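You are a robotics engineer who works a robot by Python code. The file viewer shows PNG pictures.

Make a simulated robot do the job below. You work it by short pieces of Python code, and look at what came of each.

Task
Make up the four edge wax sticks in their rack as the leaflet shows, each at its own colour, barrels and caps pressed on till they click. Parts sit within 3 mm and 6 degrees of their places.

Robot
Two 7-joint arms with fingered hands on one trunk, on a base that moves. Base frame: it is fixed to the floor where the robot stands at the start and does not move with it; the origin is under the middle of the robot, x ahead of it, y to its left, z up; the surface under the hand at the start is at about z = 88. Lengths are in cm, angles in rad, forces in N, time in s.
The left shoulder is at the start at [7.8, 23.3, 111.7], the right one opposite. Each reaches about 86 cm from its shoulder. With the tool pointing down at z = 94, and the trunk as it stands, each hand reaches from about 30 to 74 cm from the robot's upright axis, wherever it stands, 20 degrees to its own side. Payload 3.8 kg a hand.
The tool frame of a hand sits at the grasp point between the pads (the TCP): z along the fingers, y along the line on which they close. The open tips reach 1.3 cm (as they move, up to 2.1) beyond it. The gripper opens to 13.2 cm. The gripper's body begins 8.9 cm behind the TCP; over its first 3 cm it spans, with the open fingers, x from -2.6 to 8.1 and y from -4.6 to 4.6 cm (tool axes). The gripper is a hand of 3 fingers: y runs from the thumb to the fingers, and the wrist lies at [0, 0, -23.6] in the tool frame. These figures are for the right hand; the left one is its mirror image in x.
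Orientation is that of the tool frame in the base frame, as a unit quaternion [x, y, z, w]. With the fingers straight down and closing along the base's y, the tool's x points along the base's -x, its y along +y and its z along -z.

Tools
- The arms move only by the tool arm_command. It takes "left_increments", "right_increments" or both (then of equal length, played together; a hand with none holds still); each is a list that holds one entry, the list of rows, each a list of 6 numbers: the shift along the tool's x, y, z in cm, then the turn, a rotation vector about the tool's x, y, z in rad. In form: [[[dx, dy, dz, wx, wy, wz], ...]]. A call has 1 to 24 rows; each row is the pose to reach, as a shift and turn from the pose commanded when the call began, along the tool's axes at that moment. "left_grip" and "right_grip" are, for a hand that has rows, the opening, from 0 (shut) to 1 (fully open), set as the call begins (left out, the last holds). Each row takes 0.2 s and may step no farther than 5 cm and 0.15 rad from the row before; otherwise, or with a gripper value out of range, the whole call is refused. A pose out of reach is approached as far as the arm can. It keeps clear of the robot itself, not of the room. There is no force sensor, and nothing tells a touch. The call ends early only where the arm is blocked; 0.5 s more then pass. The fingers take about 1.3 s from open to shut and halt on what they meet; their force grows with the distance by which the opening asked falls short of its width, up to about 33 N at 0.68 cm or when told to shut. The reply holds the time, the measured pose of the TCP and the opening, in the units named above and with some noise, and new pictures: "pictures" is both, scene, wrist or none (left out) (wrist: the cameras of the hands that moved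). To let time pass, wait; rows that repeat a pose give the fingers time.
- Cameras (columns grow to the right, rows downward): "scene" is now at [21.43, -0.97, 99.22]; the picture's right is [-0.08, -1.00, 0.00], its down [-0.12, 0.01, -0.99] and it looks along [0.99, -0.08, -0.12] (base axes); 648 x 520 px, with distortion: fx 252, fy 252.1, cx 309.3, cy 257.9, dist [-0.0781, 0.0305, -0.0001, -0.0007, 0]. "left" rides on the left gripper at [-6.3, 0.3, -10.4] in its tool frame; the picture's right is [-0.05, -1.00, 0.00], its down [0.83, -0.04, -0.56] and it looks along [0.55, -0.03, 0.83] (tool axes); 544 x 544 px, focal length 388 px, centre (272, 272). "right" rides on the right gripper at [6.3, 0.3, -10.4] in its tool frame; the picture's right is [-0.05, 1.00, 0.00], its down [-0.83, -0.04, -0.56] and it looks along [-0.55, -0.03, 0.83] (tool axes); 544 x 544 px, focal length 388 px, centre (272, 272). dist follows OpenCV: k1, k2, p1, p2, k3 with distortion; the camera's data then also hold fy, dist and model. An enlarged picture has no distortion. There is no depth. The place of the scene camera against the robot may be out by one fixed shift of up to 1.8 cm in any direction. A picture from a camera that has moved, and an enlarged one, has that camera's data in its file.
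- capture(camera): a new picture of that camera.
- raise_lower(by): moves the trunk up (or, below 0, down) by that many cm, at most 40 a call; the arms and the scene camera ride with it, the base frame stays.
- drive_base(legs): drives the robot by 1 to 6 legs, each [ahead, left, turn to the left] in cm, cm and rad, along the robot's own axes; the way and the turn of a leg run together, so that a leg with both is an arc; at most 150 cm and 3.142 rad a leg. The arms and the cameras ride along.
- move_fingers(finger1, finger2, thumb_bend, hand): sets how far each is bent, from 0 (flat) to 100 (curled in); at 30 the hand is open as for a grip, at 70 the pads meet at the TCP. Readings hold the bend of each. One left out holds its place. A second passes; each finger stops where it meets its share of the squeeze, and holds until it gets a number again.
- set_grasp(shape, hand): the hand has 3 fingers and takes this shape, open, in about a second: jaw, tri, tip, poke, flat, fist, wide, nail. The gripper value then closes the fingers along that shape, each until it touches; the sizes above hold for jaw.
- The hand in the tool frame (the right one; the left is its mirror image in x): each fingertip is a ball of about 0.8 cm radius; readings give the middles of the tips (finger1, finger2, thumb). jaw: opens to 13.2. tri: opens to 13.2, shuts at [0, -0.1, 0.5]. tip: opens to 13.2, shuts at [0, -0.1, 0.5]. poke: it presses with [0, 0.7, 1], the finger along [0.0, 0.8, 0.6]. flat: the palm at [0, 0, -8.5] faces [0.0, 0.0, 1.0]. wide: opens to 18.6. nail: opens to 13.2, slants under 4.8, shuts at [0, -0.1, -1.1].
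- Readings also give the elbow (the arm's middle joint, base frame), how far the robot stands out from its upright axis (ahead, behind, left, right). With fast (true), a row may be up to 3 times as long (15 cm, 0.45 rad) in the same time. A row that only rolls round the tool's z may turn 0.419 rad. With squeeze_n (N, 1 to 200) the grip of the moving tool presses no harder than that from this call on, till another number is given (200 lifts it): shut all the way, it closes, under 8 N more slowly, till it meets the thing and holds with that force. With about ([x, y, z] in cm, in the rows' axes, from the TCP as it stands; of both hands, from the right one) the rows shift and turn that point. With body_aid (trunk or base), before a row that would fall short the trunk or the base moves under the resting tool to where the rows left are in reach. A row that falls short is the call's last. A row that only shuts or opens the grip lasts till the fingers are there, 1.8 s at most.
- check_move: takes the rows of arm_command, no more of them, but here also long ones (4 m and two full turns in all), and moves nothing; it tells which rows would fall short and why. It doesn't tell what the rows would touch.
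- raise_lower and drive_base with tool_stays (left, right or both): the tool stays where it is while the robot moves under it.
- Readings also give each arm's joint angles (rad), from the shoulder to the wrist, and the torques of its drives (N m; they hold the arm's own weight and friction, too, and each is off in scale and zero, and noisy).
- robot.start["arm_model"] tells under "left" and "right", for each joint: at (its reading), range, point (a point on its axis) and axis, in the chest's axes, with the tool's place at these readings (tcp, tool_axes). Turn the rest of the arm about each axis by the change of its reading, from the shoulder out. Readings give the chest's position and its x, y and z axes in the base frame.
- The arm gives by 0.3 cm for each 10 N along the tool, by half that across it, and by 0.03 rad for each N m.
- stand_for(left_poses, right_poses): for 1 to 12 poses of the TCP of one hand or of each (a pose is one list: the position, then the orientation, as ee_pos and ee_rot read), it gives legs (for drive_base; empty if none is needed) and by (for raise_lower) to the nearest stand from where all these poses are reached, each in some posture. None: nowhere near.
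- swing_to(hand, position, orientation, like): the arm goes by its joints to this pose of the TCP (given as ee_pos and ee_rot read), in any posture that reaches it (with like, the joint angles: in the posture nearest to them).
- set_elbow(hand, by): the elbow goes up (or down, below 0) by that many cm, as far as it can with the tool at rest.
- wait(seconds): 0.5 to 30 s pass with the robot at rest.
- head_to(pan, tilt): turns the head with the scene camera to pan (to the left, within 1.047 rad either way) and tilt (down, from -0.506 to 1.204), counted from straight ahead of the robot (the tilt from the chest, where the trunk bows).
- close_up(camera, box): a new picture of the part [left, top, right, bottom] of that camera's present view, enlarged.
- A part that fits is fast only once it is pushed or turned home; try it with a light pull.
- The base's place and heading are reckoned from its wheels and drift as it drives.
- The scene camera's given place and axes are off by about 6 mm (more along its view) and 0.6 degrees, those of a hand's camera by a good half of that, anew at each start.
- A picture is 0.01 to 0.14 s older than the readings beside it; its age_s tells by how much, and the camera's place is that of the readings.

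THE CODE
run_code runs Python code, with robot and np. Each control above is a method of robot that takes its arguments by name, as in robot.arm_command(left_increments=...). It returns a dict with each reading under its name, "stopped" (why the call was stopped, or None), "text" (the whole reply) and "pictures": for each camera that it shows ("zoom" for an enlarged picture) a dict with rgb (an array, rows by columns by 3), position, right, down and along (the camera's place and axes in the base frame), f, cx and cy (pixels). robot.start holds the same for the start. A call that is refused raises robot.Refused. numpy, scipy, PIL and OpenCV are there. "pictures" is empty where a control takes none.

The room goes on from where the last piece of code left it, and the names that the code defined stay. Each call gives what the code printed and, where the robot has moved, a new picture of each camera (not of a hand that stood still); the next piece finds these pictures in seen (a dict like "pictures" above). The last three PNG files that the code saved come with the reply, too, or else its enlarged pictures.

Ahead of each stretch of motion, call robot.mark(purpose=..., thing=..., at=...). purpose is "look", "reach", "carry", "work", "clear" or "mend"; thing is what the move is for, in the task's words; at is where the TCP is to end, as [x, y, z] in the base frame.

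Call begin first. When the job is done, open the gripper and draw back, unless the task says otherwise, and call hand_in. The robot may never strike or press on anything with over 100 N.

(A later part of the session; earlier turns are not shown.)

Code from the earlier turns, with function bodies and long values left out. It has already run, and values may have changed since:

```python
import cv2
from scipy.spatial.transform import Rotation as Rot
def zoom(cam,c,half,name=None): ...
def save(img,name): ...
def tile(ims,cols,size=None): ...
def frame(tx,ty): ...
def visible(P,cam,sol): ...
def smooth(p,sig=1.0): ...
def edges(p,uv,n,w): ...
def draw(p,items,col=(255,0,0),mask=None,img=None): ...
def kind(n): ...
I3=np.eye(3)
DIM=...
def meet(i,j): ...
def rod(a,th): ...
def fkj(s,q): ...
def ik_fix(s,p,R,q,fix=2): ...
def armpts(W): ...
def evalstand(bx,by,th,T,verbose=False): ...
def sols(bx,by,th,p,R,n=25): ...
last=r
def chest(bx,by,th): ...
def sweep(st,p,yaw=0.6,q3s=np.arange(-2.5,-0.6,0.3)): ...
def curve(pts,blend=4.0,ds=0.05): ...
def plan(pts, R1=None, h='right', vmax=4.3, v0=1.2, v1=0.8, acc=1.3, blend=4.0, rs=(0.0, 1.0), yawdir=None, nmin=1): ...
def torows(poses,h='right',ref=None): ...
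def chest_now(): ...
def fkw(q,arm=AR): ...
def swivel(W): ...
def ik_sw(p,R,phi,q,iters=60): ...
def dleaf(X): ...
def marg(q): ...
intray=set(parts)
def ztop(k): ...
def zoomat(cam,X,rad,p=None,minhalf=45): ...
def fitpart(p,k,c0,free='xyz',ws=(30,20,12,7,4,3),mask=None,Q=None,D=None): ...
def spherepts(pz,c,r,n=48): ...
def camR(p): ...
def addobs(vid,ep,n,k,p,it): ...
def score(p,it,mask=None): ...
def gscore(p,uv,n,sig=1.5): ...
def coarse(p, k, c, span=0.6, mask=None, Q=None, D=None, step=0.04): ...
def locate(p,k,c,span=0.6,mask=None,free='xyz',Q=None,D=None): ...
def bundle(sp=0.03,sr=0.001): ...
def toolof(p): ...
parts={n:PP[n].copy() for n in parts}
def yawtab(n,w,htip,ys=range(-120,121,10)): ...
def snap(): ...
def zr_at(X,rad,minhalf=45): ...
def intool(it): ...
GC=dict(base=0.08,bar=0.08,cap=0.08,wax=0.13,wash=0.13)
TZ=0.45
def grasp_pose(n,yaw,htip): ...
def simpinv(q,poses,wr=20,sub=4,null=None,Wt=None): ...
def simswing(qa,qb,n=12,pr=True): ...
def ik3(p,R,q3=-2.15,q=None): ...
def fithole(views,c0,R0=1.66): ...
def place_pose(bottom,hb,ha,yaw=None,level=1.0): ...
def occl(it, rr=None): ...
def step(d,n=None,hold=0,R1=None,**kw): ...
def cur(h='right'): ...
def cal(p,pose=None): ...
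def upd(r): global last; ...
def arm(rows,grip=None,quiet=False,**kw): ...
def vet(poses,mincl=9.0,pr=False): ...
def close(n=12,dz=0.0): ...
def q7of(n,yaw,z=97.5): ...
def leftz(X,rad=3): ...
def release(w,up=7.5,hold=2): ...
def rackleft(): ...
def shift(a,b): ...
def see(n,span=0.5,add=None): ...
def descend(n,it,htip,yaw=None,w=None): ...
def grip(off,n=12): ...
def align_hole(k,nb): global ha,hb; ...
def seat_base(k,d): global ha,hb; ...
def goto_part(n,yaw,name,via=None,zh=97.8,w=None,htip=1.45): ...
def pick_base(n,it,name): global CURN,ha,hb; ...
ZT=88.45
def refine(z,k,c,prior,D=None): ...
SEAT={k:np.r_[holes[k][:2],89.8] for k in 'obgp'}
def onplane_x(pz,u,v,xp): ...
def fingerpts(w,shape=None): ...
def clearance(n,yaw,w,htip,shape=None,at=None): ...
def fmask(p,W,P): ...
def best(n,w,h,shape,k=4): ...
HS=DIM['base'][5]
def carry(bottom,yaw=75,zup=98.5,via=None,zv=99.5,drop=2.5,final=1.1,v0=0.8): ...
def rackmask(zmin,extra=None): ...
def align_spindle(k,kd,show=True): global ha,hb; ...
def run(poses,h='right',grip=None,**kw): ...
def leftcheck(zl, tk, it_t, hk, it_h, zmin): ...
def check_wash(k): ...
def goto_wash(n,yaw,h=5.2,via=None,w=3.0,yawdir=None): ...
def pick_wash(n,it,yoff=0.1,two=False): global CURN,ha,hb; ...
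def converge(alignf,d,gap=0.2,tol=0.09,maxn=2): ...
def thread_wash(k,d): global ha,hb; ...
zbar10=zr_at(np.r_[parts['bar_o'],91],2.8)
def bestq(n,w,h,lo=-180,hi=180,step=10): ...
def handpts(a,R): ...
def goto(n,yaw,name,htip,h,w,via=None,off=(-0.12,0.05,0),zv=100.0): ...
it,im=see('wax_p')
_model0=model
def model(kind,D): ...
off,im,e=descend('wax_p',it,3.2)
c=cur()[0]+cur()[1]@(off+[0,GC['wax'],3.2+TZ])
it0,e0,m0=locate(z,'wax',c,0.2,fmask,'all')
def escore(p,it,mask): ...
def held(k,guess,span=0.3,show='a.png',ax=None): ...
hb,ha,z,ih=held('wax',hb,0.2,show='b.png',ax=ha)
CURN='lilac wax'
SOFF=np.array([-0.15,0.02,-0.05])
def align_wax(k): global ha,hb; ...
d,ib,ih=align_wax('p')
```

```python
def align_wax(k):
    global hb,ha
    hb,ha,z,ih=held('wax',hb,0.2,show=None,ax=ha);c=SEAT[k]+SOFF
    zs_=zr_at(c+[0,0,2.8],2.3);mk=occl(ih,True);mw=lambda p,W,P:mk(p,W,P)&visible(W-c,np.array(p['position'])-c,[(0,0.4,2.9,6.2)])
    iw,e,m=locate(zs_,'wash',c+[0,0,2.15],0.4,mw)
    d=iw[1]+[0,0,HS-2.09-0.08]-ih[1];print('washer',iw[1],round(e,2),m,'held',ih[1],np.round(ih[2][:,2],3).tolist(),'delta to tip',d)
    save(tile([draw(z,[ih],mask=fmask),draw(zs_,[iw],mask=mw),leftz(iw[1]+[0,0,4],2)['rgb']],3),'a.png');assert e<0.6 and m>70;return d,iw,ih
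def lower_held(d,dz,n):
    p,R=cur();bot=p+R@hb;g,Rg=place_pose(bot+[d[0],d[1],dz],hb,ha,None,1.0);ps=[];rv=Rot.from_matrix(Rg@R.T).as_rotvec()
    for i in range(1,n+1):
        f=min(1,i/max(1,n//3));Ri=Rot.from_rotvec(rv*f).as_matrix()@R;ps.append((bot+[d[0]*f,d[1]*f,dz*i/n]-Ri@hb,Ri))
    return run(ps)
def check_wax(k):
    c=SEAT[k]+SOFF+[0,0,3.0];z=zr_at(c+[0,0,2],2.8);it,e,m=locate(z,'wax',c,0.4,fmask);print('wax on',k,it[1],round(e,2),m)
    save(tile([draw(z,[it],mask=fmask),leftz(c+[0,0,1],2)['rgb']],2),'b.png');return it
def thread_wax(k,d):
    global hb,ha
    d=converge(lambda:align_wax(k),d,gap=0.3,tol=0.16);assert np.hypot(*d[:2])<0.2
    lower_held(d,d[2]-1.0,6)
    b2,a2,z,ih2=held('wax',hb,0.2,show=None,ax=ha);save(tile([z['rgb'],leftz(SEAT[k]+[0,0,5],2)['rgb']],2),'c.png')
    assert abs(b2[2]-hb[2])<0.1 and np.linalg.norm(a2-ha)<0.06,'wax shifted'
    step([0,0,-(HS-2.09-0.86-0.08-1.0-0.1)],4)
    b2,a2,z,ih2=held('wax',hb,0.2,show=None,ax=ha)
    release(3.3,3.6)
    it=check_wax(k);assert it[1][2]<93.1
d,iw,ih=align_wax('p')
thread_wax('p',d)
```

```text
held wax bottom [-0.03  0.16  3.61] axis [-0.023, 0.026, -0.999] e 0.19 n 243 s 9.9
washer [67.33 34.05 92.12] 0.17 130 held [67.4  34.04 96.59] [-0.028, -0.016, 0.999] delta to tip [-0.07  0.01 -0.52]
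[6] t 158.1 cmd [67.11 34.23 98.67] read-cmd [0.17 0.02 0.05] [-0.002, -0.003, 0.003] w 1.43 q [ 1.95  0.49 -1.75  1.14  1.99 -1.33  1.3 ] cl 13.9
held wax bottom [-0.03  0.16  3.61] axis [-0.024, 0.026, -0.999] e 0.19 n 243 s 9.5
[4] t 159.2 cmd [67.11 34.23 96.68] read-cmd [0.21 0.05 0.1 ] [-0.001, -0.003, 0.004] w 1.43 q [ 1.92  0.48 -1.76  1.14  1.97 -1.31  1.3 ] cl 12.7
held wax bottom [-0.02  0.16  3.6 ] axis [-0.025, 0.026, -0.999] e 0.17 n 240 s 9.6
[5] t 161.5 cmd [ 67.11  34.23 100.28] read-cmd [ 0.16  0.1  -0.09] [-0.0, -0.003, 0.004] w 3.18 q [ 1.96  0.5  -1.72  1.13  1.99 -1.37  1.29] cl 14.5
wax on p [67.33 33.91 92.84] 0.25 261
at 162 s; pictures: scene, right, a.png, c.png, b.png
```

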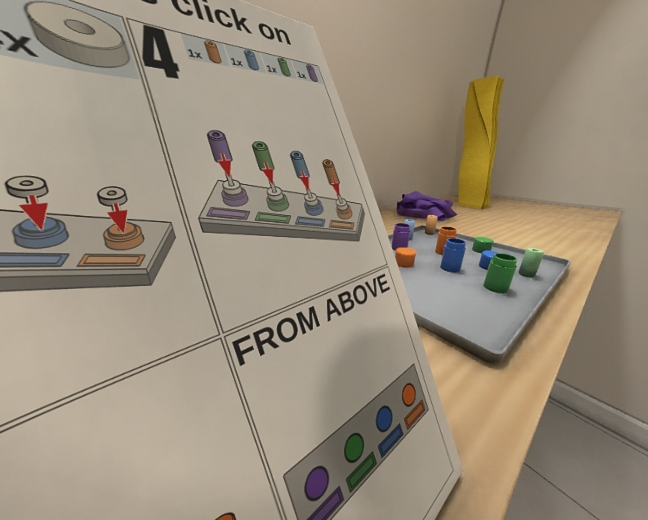

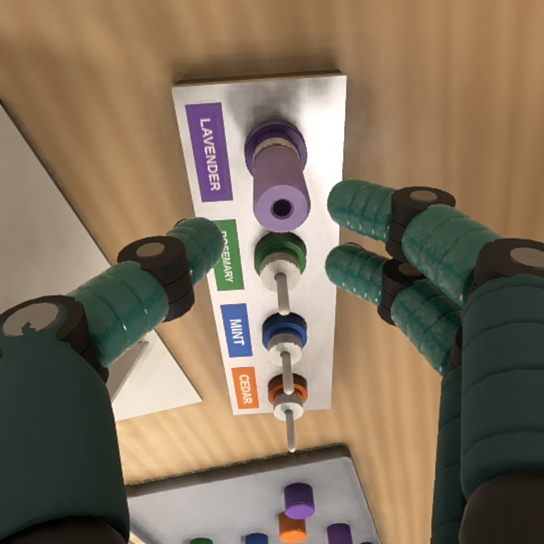

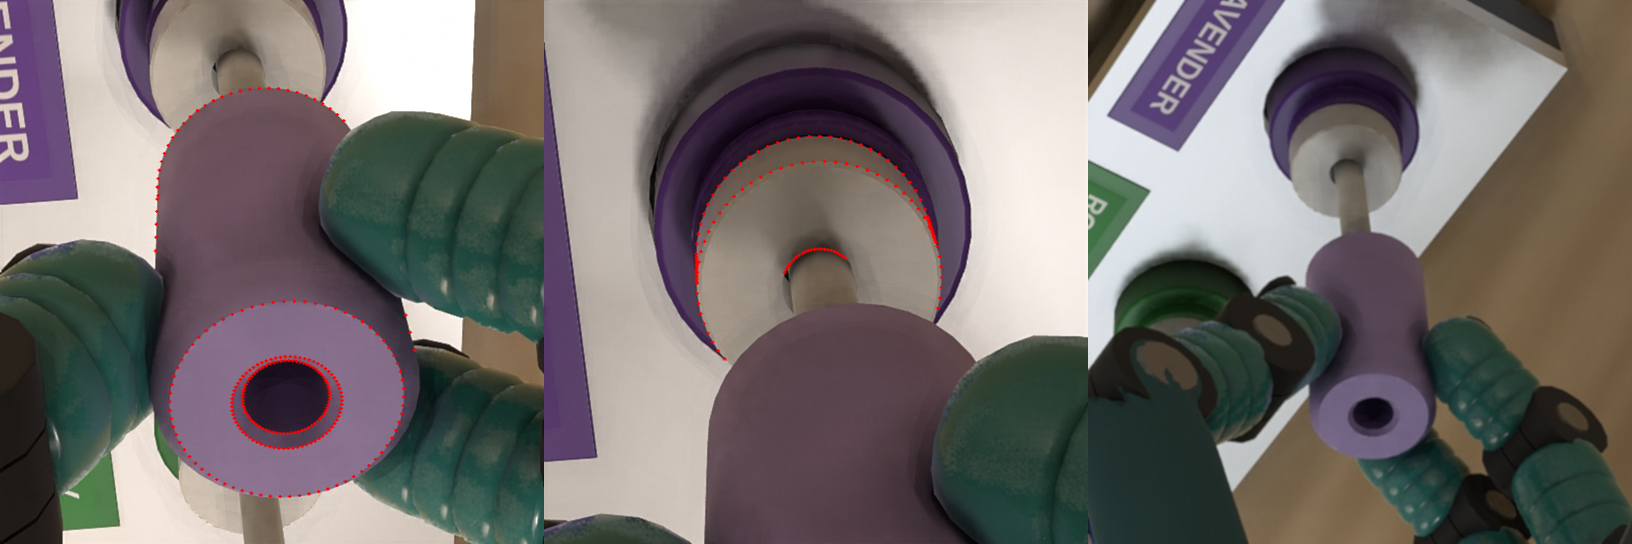

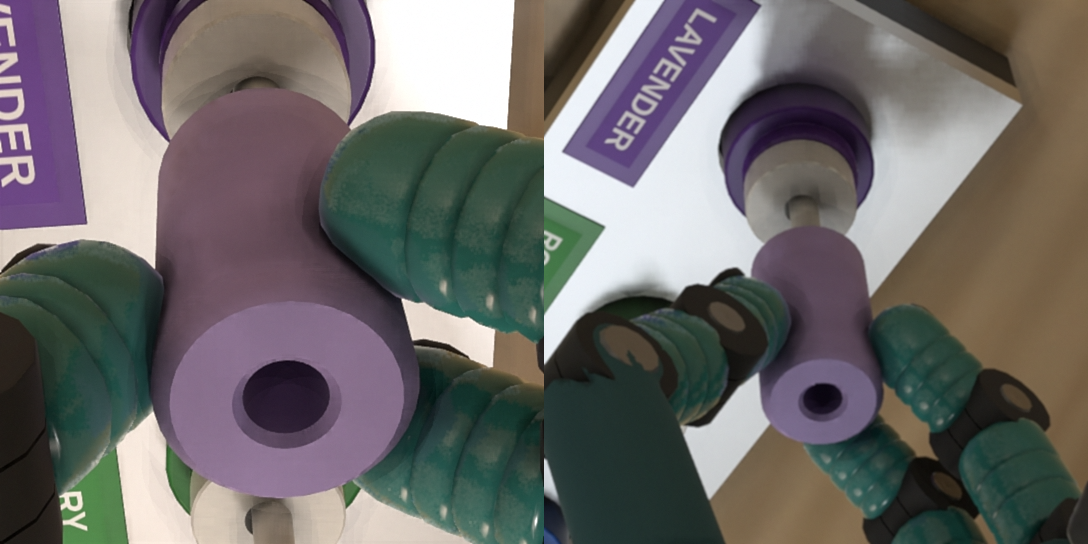

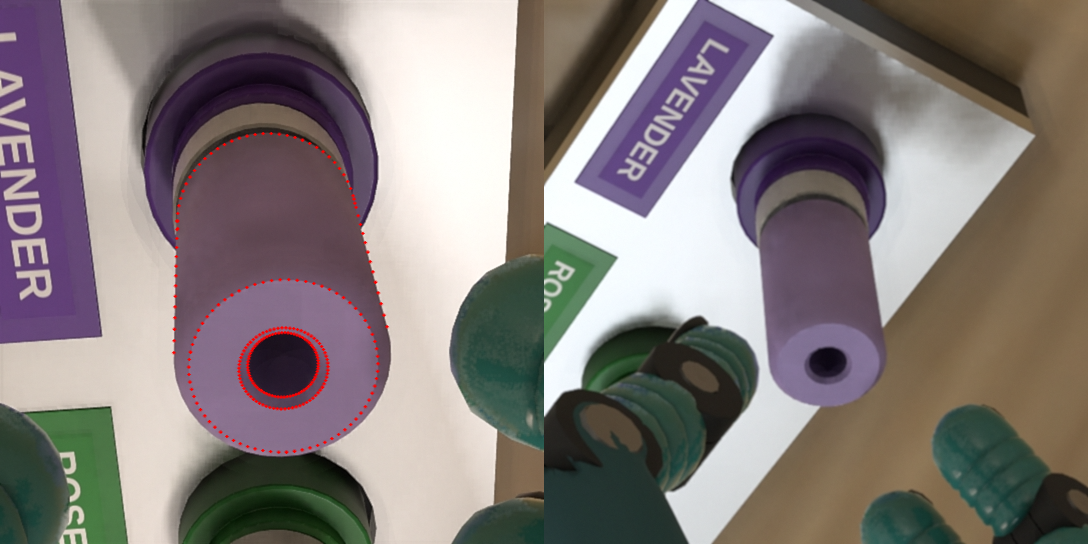

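```python
def pick_tall(n,name,htip,force,show='b.png'):
    global hb,ha,CURN
    k=kind(n);it,im0=see(n);assert np.linalg.norm(it[1]-np.r_[parts[n],ZT])<0.6
    off,im,e=descend(n,it,htip);assert e<0.9 and abs(off).max()<0.45,off
    off=np.where(abs(off)>[0.15,0.2,0.25],off,0);grip(off,force)
    hb,ha,z,ih=held(k,[0,0.1,htip+TZ-0.05],0.3,show=None);save(tile([im0,im,draw(z,[ih],mask=fmask)],3),show)
    assert abs(ha[2])>0.99;intray.discard(n);CURN=name
goto('wax_g',-148,'green wax',3.2,4.5,3.3)
pick_tall('wax_g','green wax',3.2,8)
carry(SEAT['g']+SOFF+[0,0,HS+0.7],yaw=-105,zup=99.5,via=[[61,2,102]],drop=2.0,final=3.8)
d,iw,ih=align_wax('g')
```

```text
[19] t 165.8 cmd [ 39.86 -23.28  96.6 ] read-cmd [ 0.29 -0.15  0.06] [0.002, -0.0, 0.008] w 3.18 q [ 1.93  2.34 -2.03  2.    1.67 -1.39  1.08] cl 31.1
wax_g [ 39.86 -23.38  88.4 ] d [-0.19  0.06 -0.05] e 0.23 n 279
[5] t 167.1 cmd [ 39.79 -23.27  92.05] read-cmd [ 0.33 -0.    0.04] [0.002, -0.0, 0.006] w 3.18 q [ 1.92  2.3  -2.17  1.99  1.63 -1.23  1.1 ] cl 31.1
in tool [-0.06  0.15  3.56] e 0.25 n 277
closed t 168.6 w 1.46 [[1.14, 1.58, 0.47], [-1.22, 1.69, 0.48], [0.05, -1.38, 0.47]]
held wax bottom [0.02 0.15 3.49] axis [-0.031, 0.038, -0.999] e 0.30 n 248 s 8.7
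[19] t 172.9 cmd [ 65.52  27.97 100.06] read-cmd [ 0.01 -0.09 -0.03] [-0.002, 0.001, 0.008] w 1.31 q [ 1.96  0.71 -1.75  1.41  1.94 -1.32  1.34] cl 15.6
held wax bottom [-0.06  0.23  3.53] axis [-0.017, 0.011, -1.0] e 0.16 n 242 s 9.7
washer [65.71 27.96 92.07] 0.19 151 held [65.82 27.72 96.54] [-0.023, 0.021, 1.0] delta to tip [-0.12  0.24 -0.52]
at 173 s; pictures: scene, right, b.png, a.png
```

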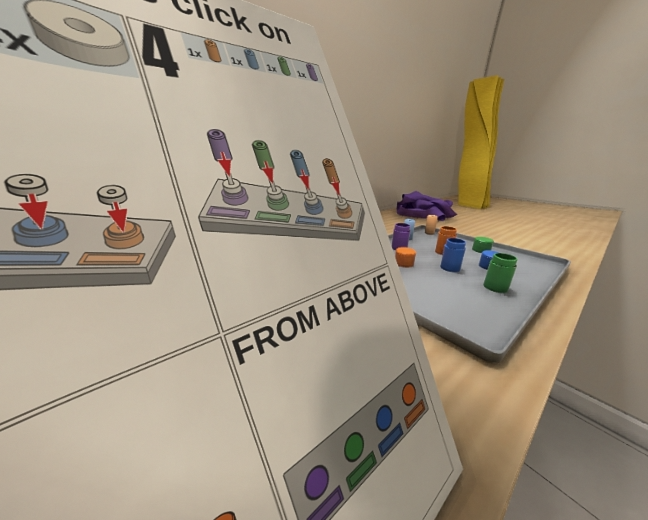

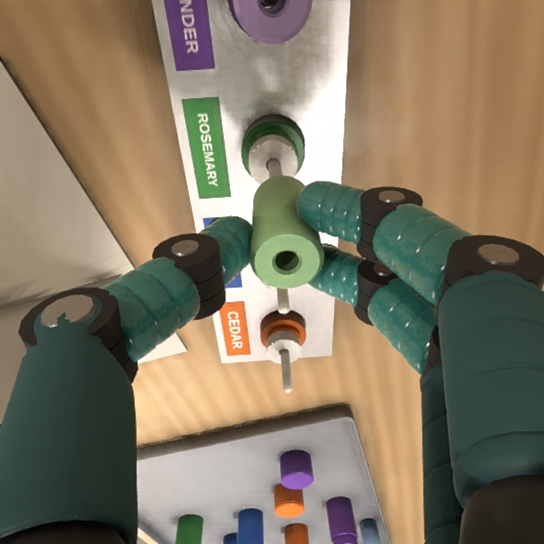

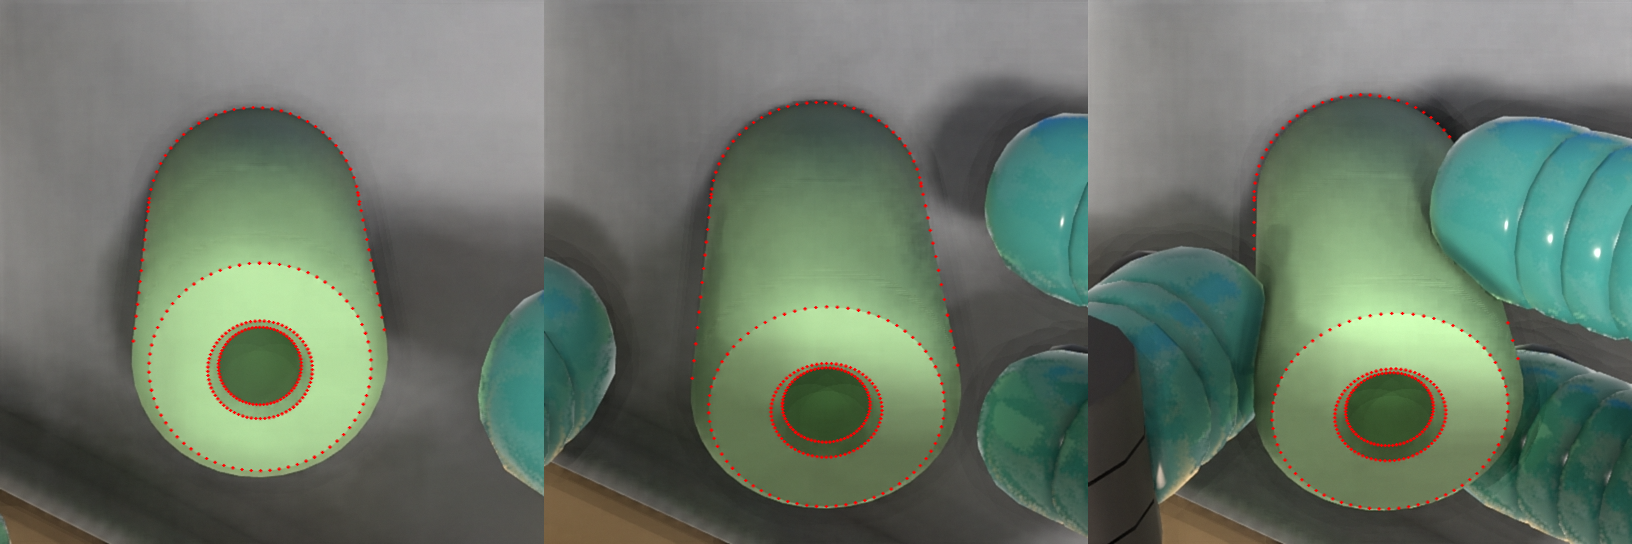

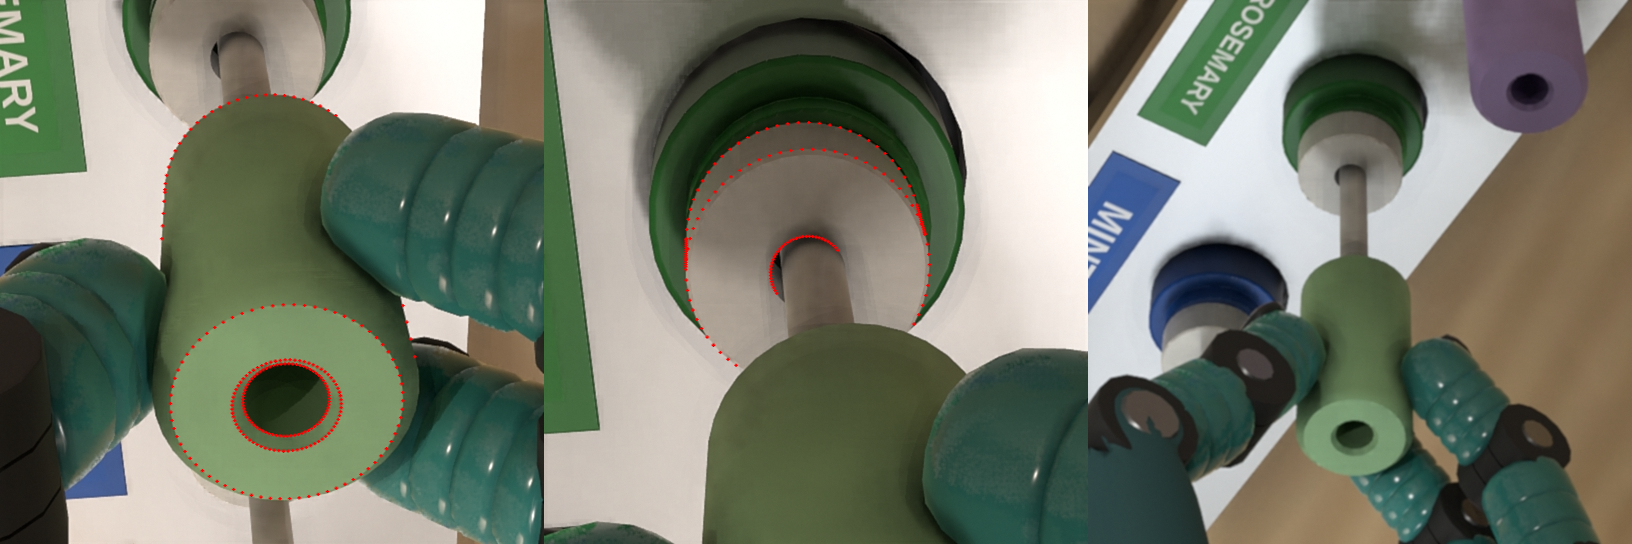

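```python
def thread_wax(k,d):
    global hb,ha
    if np.hypot(*d[:2])>0.18:
        lower_held(d,min(0,d[2]+0.3),2);d,_,_=align_wax(k)
    assert np.hypot(*d[:2])<0.2
    d=d+[0.03,0,0]
    lower_held(d,d[2]-1.0,6)
    b2,a2,z,ih2=held('wax',hb,0.2,show=None,ax=ha);save(tile([z['rgb'],leftz(SEAT[k]+[0,0,5],2)['rgb']],2),'c.png')
    assert abs(b2[2]-hb[2])<0.1 and np.linalg.norm(a2-ha)<0.06,'wax shifted'
    step([0,0,-(HS-2.09-0.86-0.08-1.0-0.1)],4)
    b2,a2,z,ih2=held('wax',hb,0.2,show=None,ax=ha)
    release(3.3,3.6)
    it=check_wax(k);assert it[1][2]<93.1
thread_wax('g',d)
goto('wax_b',-105,'blue wax',3.2,4.5,3.3)
pick_tall('wax_b','blue wax',3.2,8,show='d.png')
hb=np.array([-0.04,0.19,hb[2]]);ha=np.array([-0.02,0.02,-1.0])
carry(SEAT['b']+SOFF+[0,0.05,HS+0.7],yaw=-105,zup=99.5,via=[[63,4,102]],drop=2.0,final=3.8)
d,iw,ih=align_wax('b')
```

```text
[2] t 173.6 cmd [65.48 28.14 99.84] read-cmd [ 0.11 -0.02 -0.06] [-0.005, -0.002, 0.006] w 1.26 q [ 1.95  0.71 -1.74  1.39  1.96 -1.32  1.32] cl 15.5
held wax bottom [-0.04  0.23  3.53] axis [-0.021, 0.006, -1.0] e 0.18 n 245 s 9.5
washer [65.67 27.99 92.07] 0.25 141 held [65.71 27.98 96.31] [-0.006, -0.003, 1.0] delta to tip [-0.04  0.02 -0.3 ]
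[6] t 175.1 cmd [65.49 28.17 98.55] read-cmd [ 0.1   0.07 -0.03] [0.003, -0.002, 0.007] w 1.26 q [ 1.93  0.7  -1.74  1.38  1.95 -1.31  1.32] cl 14.7
held wax bottom [-0.05  0.23  3.53] axis [-0.018, 0.005, -1.0] e 0.19 n 244 s 9.5
[4] t 176.3 cmd [65.49 28.17 96.56] read-cmd [ 0.21  0.03 -0.04] [0.003, -0.0, 0.006] w 1.26 q [ 1.91  0.69 -1.77  1.38  1.95 -1.26  1.32] cl 13.8
held wax bottom [-0.04  0.23  3.54] axis [-0.022, 0.006, -1.0] e 0.18 n 242 s 9.4
[5] t 178.6 cmd [ 65.49  28.17 100.16] read-cmd [ 0.18 -0.05  0.01] [0.003, -0.001, 0.007] w 3.2 q [ 1.95  0.71 -1.74  1.38  1.97 -1.33  1.31] cl 15.7
wax on g [65.73 27.99 92.78] 0.21 260
[16] t 182.3 cmd [ 62.66 -24.09  96.6 ] read-cmd [ 0.38 -0.1   0.1 ] [-0.001, -0.0, 0.002] w 3.19 q [ 1.67  1.57 -1.88  1.17  2.01 -1.3   0.18] cl 30.4
wax_b [ 62.58 -24.15  88.41] d [-0.33  0.03 -0.04] e 0.25 n 254
[5] t 183.8 cmd [ 62.45 -24.11  92.06] read-cmd [0.38 0.12 0.2 ] [-0.001, -0.002, 0.002] w 3.19 q [ 1.57  1.55 -1.88  1.18  2.02 -1.19  0.18] cl 30.3
in tool [-0.07  0.24  3.67] e 0.27 n 261
closed t 185.5 w 1.41 [[1.29, 1.58, 0.53], [-1.21, 1.58, 0.48], [0.03, -1.49, 0.36]]
held wax bottom [0.02 0.11 3.66] axis [-0.018, 0.027, -0.999] e 0.21 n 239 s 7.6
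[16] t 189.2 cmd [ 63.97  21.84 100.22] read-cmd [ 0.15 -0.02  0.08] [-0.002, -0.0, 0.002] w 1.46 q [ 1.96  0.9  -1.77  1.58  1.93 -1.29  1.32] cl 15.4
held wax bottom [0.06 0.12 3.64] axis [-0.023, 0.031, -0.999] e 0.19 n 247 s 9.5
washer [64.11 21.71 92.02] 0.16 142 held [64.15 21.78 96.59] [0.01, -0.006, 1.0] delta to tip [-0.04 -0.07 -0.62]
at 189 s; pictures: scene, right, b.png, d.png, a.png
```

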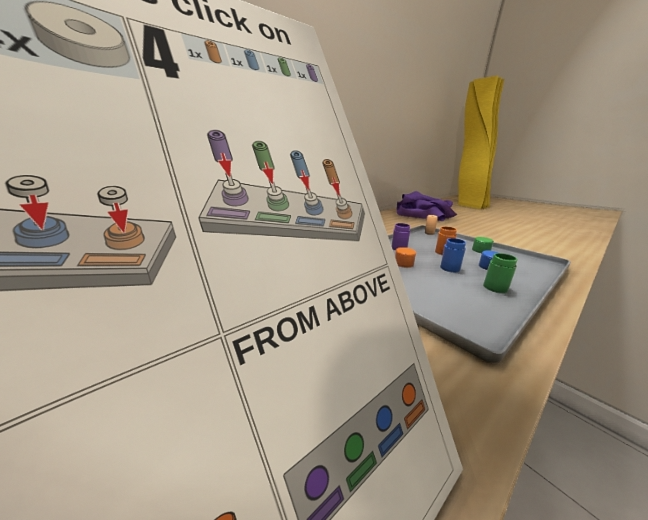

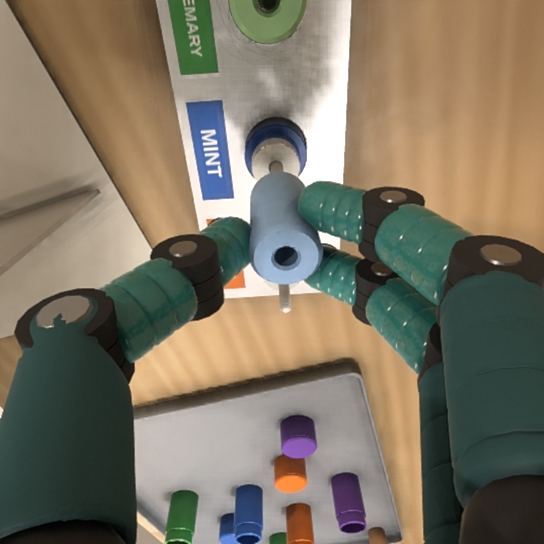

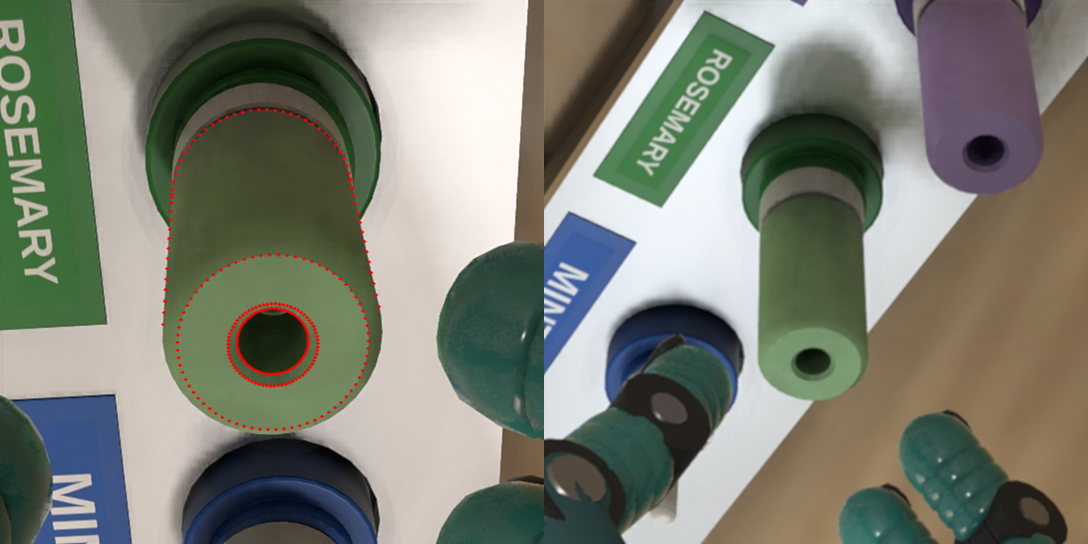

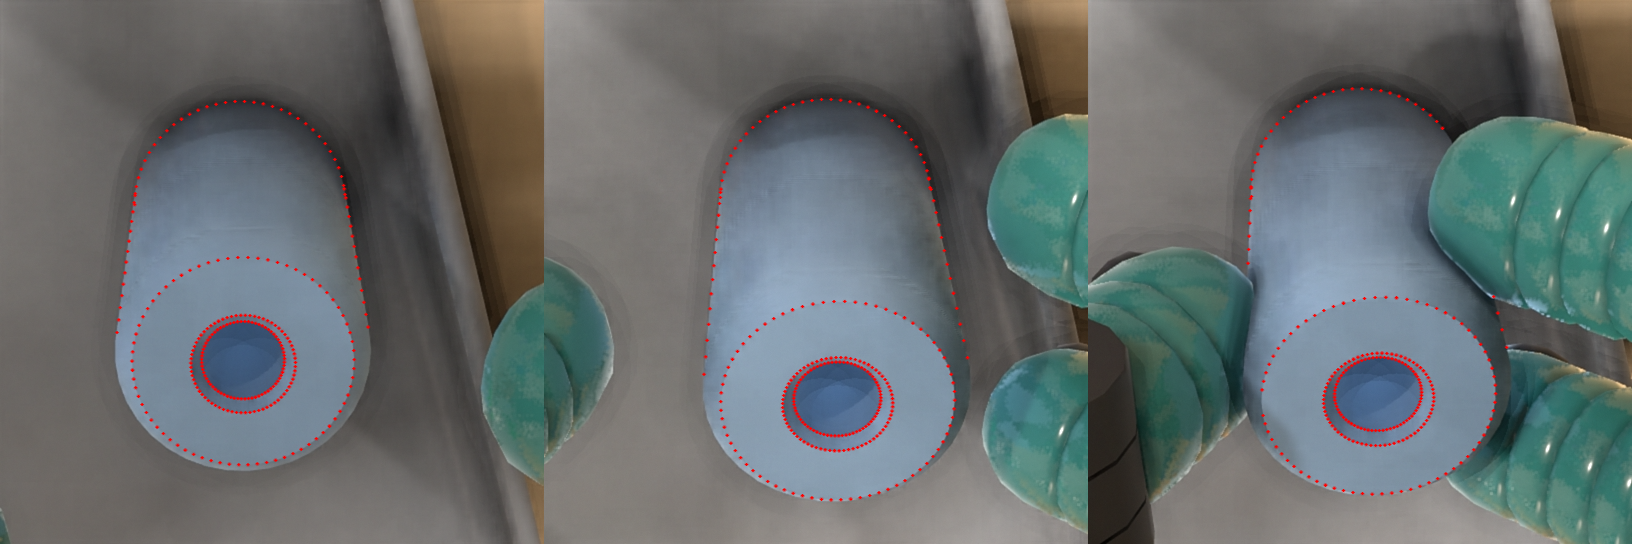

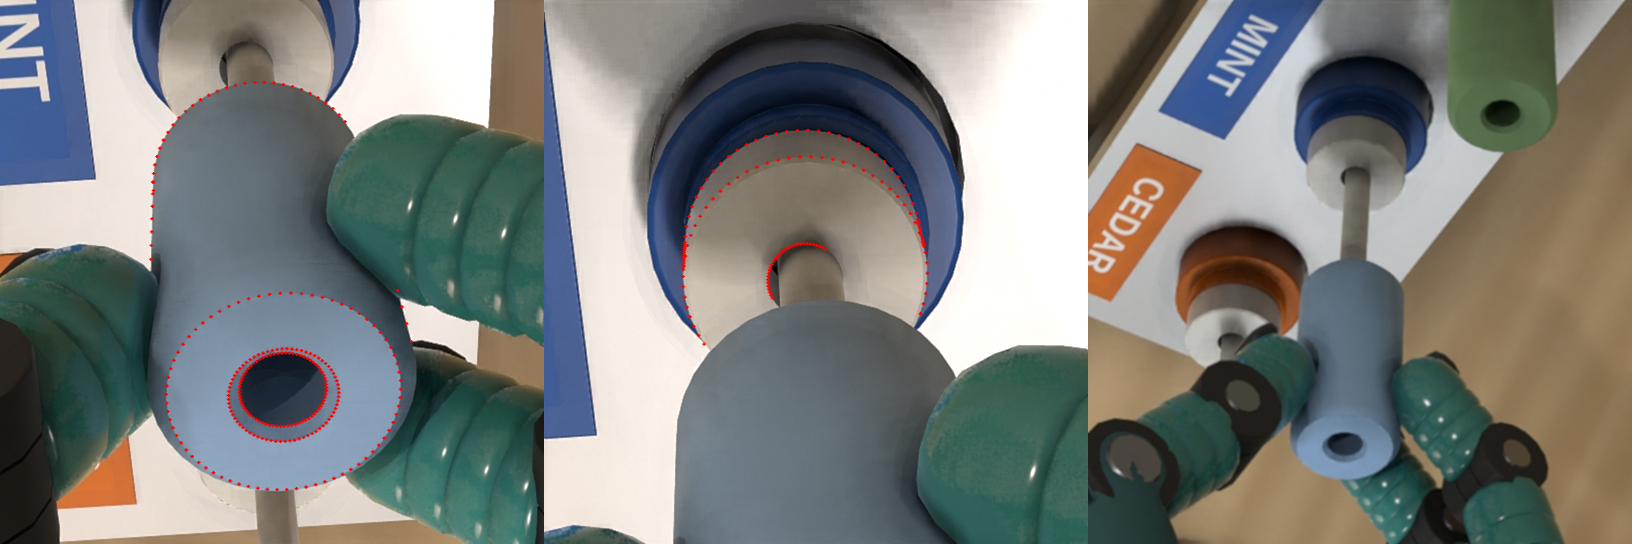

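```python
thread_wax('b',d)
goto('wax_o',-105,'orange wax',3.2,4.0,3.3,off=(-0.3,0.05,0))
pick_tall('wax_o','orange wax',3.2,8,show='d.png')
hb=np.array([0.02,0.15,hb[2]]);ha=np.array([-0.02,0.025,-1.0])
carry(SEAT['o']+SOFF+[0,0.07,HS+0.7],yaw=-105,zup=99.5,via=[[62.5,0,101.5]],drop=1.6,final=3.8)
d,iw,ih=align_wax('o')
```

```text
[6] t 190.6 cmd [63.92 21.79 98.6 ] read-cmd [ 0.09 -0.08 -0.04] [-0.0, 0.002, 0.002] w 1.46 q [ 1.93  0.9  -1.78  1.6   1.9  -1.26  1.34] cl 14.3
held wax bottom [0.06 0.12 3.64] axis [-0.024, 0.031, -0.999] e 0.20 n 247 s 9.4
[4] t 191.8 cmd [63.92 21.79 96.61] read-cmd [ 0.23 -0.09 -0.16] [-0.0, 0.002, 0.002] w 1.46 q [ 1.9   0.88 -1.78  1.59  1.87 -1.24  1.35] cl 13.2
held wax bottom [0.07 0.12 3.64] axis [-0.024, 0.031, -0.999] e 0.18 n 247 s 9.3
[5] t 194.1 cmd [ 63.92  21.79 100.21] read-cmd [ 0.1  -0.1  -0.04] [0.0, 0.003, 0.001] w 3.22 q [ 1.97  0.91 -1.78  1.59  1.93 -1.29  1.33] cl 15.4
wax on b [64.21 21.77 92.84] 0.21 271
[16] t 197.7 cmd [ 61.26 -31.98  96.1 ] read-cmd [ 0.25 -0.13  0.13] [-0.001, -0.005, 0.005] w 3.2 q [ 1.51  1.53 -1.83  0.85  2.1  -1.33 -0.11] cl 30.6
wax_o [ 61.46 -31.9   88.45] d [-0.23  0.16 -0.  ] e 0.30 n 257
[4] t 198.8 cmd [ 61.33 -31.87  92.1 ] read-cmd [ 0.4  -0.17 -0.03] [-0.001, -0.003, 0.002] w 3.2 q [ 1.44  1.48 -1.88  0.82  2.17 -1.24 -0.13] cl 30.3
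in tool [0.02 0.07 3.49] e 0.35 n 261
closed t 200.0 w 1.32 [[1.21, 1.48, 0.46], [-1.21, 1.51, 0.63], [0.04, -1.6, 0.39]]
held wax bottom [0.03 0.07 3.49] axis [-0.023, 0.018, -1.0] e 0.24 n 243 s 7.6
[17] t 203.8 cmd [ 62.41  15.59 100.05] read-cmd [ 0.19 -0.11 -0.05] [0.003, -0.001, 0.002] w 1.32 q [ 1.94  1.09 -1.78  1.73  1.89 -1.28  1.29] cl 14.7
held wax bottom [0.04 0.12 3.47] axis [-0.027, 0.015, -1.0] e 0.22 n 244 s 9.3
washer [62.57 15.57 92.09] 0.24 146 held [62.6  15.51 96.58] [-0.012, -0.004, 1.0] delta to tip [-0.04  0.06 -0.54]
at 204 s; pictures: scene, right, b.png, d.png, a.png
```

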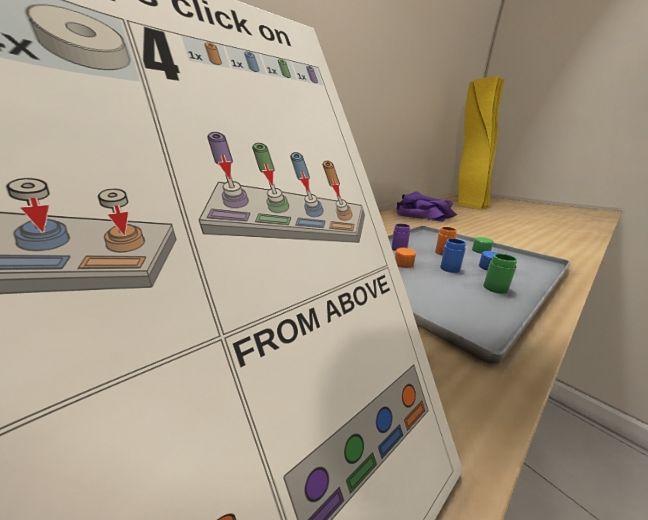

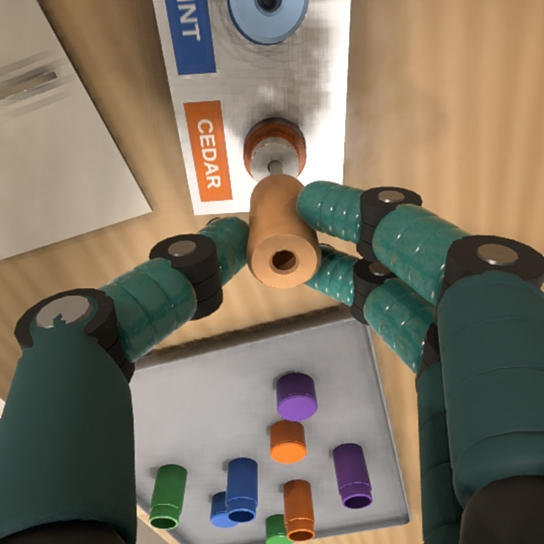

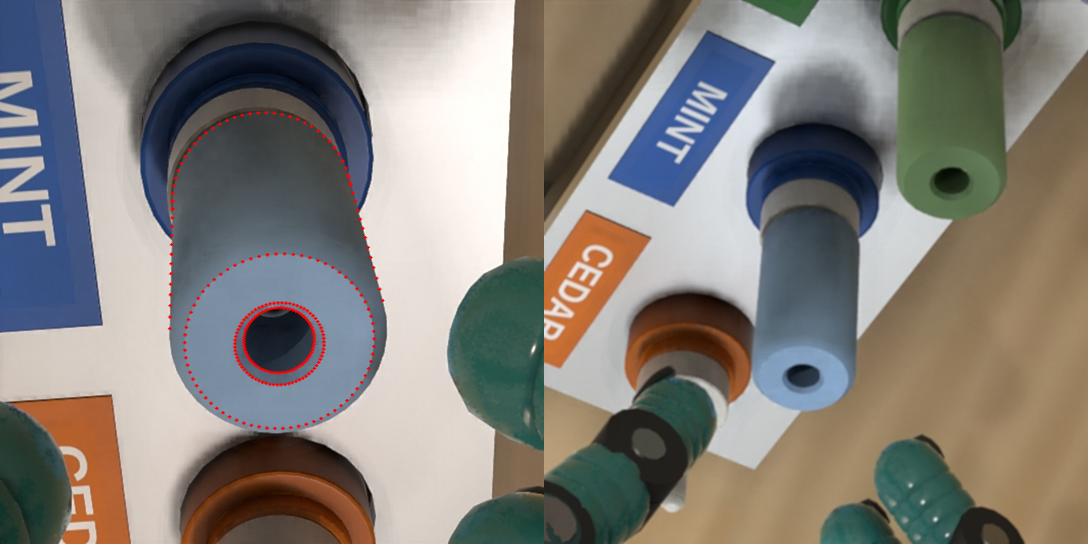

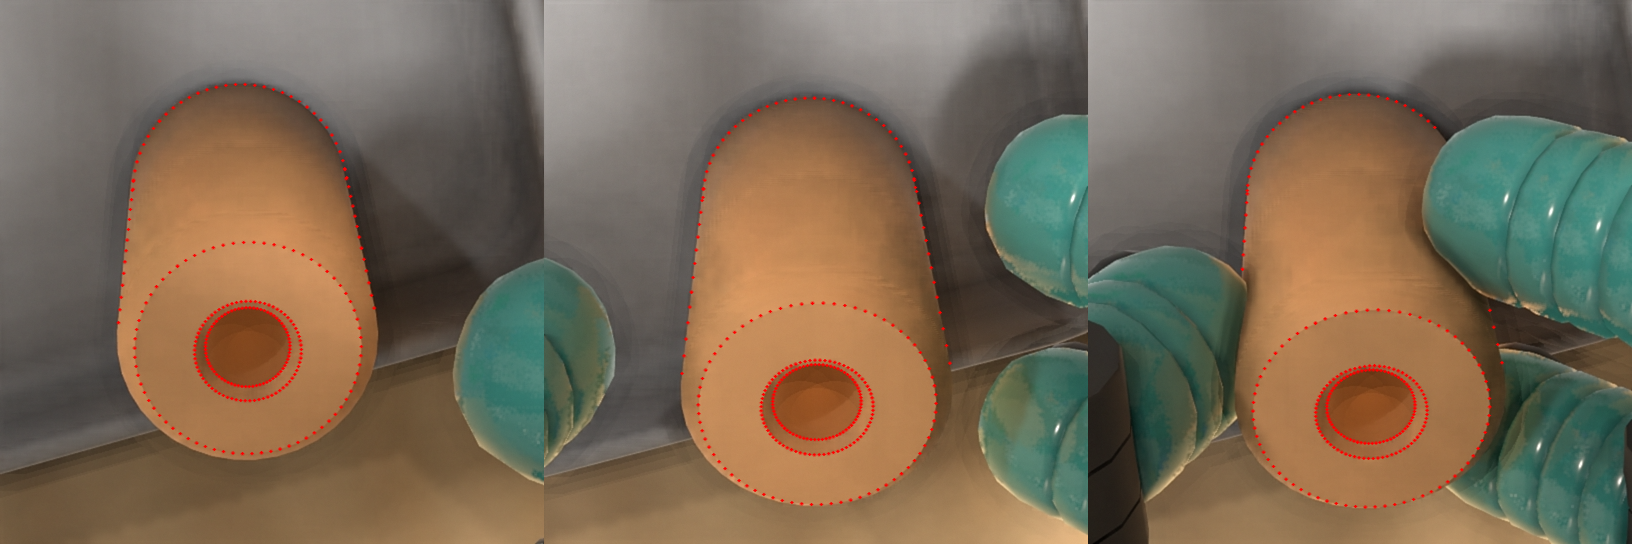

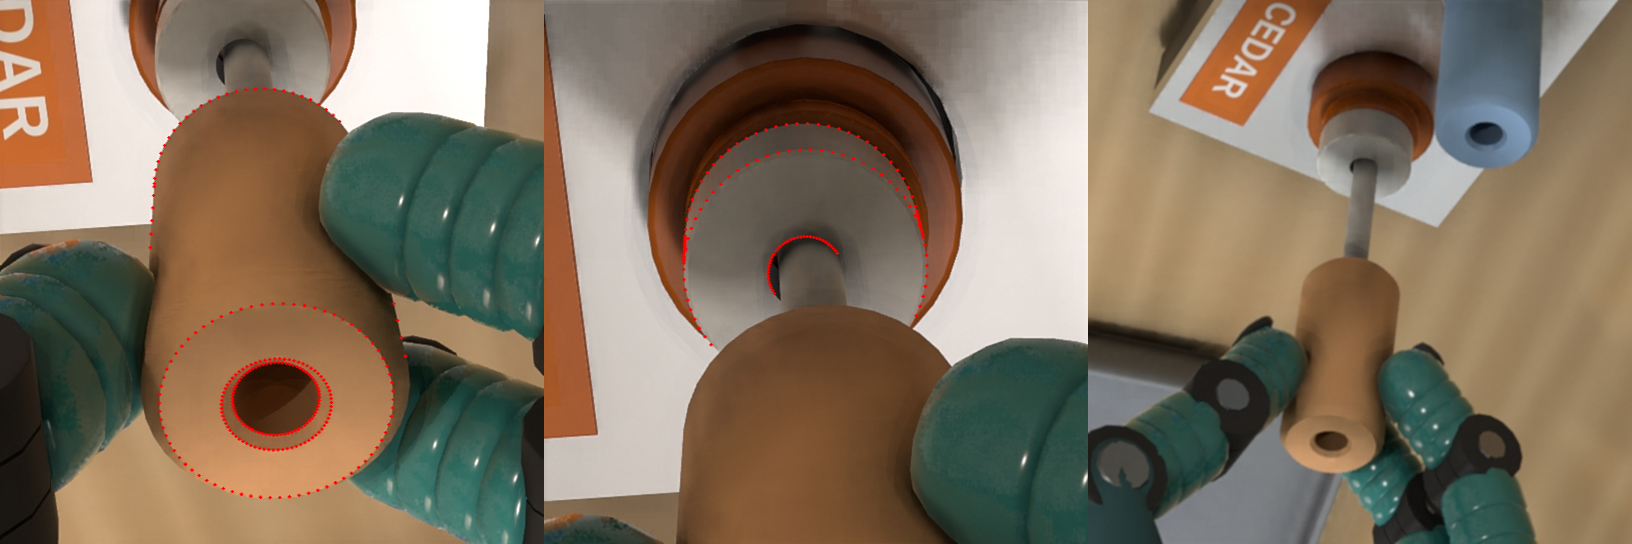

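```python
thread_wax('o',d)
for n in('bar_p','bar_g','bar_b','bar_o'):bestq(n,4.2,3.3,-165,-30,15)
zs1=zoom('scene',(478,262),54)
save(cv2.resize(zs1['rgb'],None,fx=2,fy=2,interpolation=cv2.INTER_CUBIC),'a.png');save(cv2.resize(zbar10['rgb'],None,fx=2,fy=2,interpolation=cv2.INTER_CUBIC),'c.png')
```

```text
[6] t 205.3 cmd [62.44 15.67 98.51] read-cmd [ 0.21 -0.09 -0.07] [0.003, 0.003, 0.002] w 1.32 q [ 1.91  1.07 -1.79  1.71  1.88 -1.27  1.28] cl 14.0
held wax bottom [0.04 0.12 3.47] axis [-0.028, 0.015, -0.999] e 0.20 n 243 s 9.3
[4] t 206.5 cmd [62.44 15.67 96.52] read-cmd [ 0.23 -0.03 -0.04] [0.002, 0.002, 0.003] w 1.31 q [ 1.9   1.05 -1.83  1.72  1.86 -1.22  1.29] cl 12.9
held wax bottom [-0.03  0.08  3.49] axis [-0.001, 0.043, -0.999] e 0.16 n 236 s 8.8
[5] t 208.8 cmd [ 62.44  15.67 100.12] read-cmd [ 0.34 -0.15 -0.05] [0.004, 0.003, 0.002] w 3.34 q [ 1.95  1.08 -1.79  1.71  1.91 -1.29  1.27] cl 15.1
wax on o [62.41 15.64 92.83] 0.17 269
bar_p -165:2.5 -150:2.0 -135:2.0 -120:2.0 -105:2.0 -90:2.1 -75:2.0 -60:1.6 -45:1.7 q7@60 -2.43
bar_g -165:2.0 -150:2.0 -135:1.1 -120:0.5 -105:0.7 -90:0.5 -75:0.7 -60:1.5 -45:2.6 q7@60 -2.22
bar_b -165:0.5 -150:0.7 -135:0.5 -120:0.7 -105:0.8 -90:0.9 -75:1.7 -60:1.8 -45:1.7 q7@60 -2.27
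bar_o -165:1.2 -150:0.7 -135:0.9 -120:1.7 -105:2.8 -90:2.0 -75:1.4 -60:1.5 -45:1.4 q7@60 -2.52
at 209 s; pictures: scene, right, b.png, a.png, c.png
```

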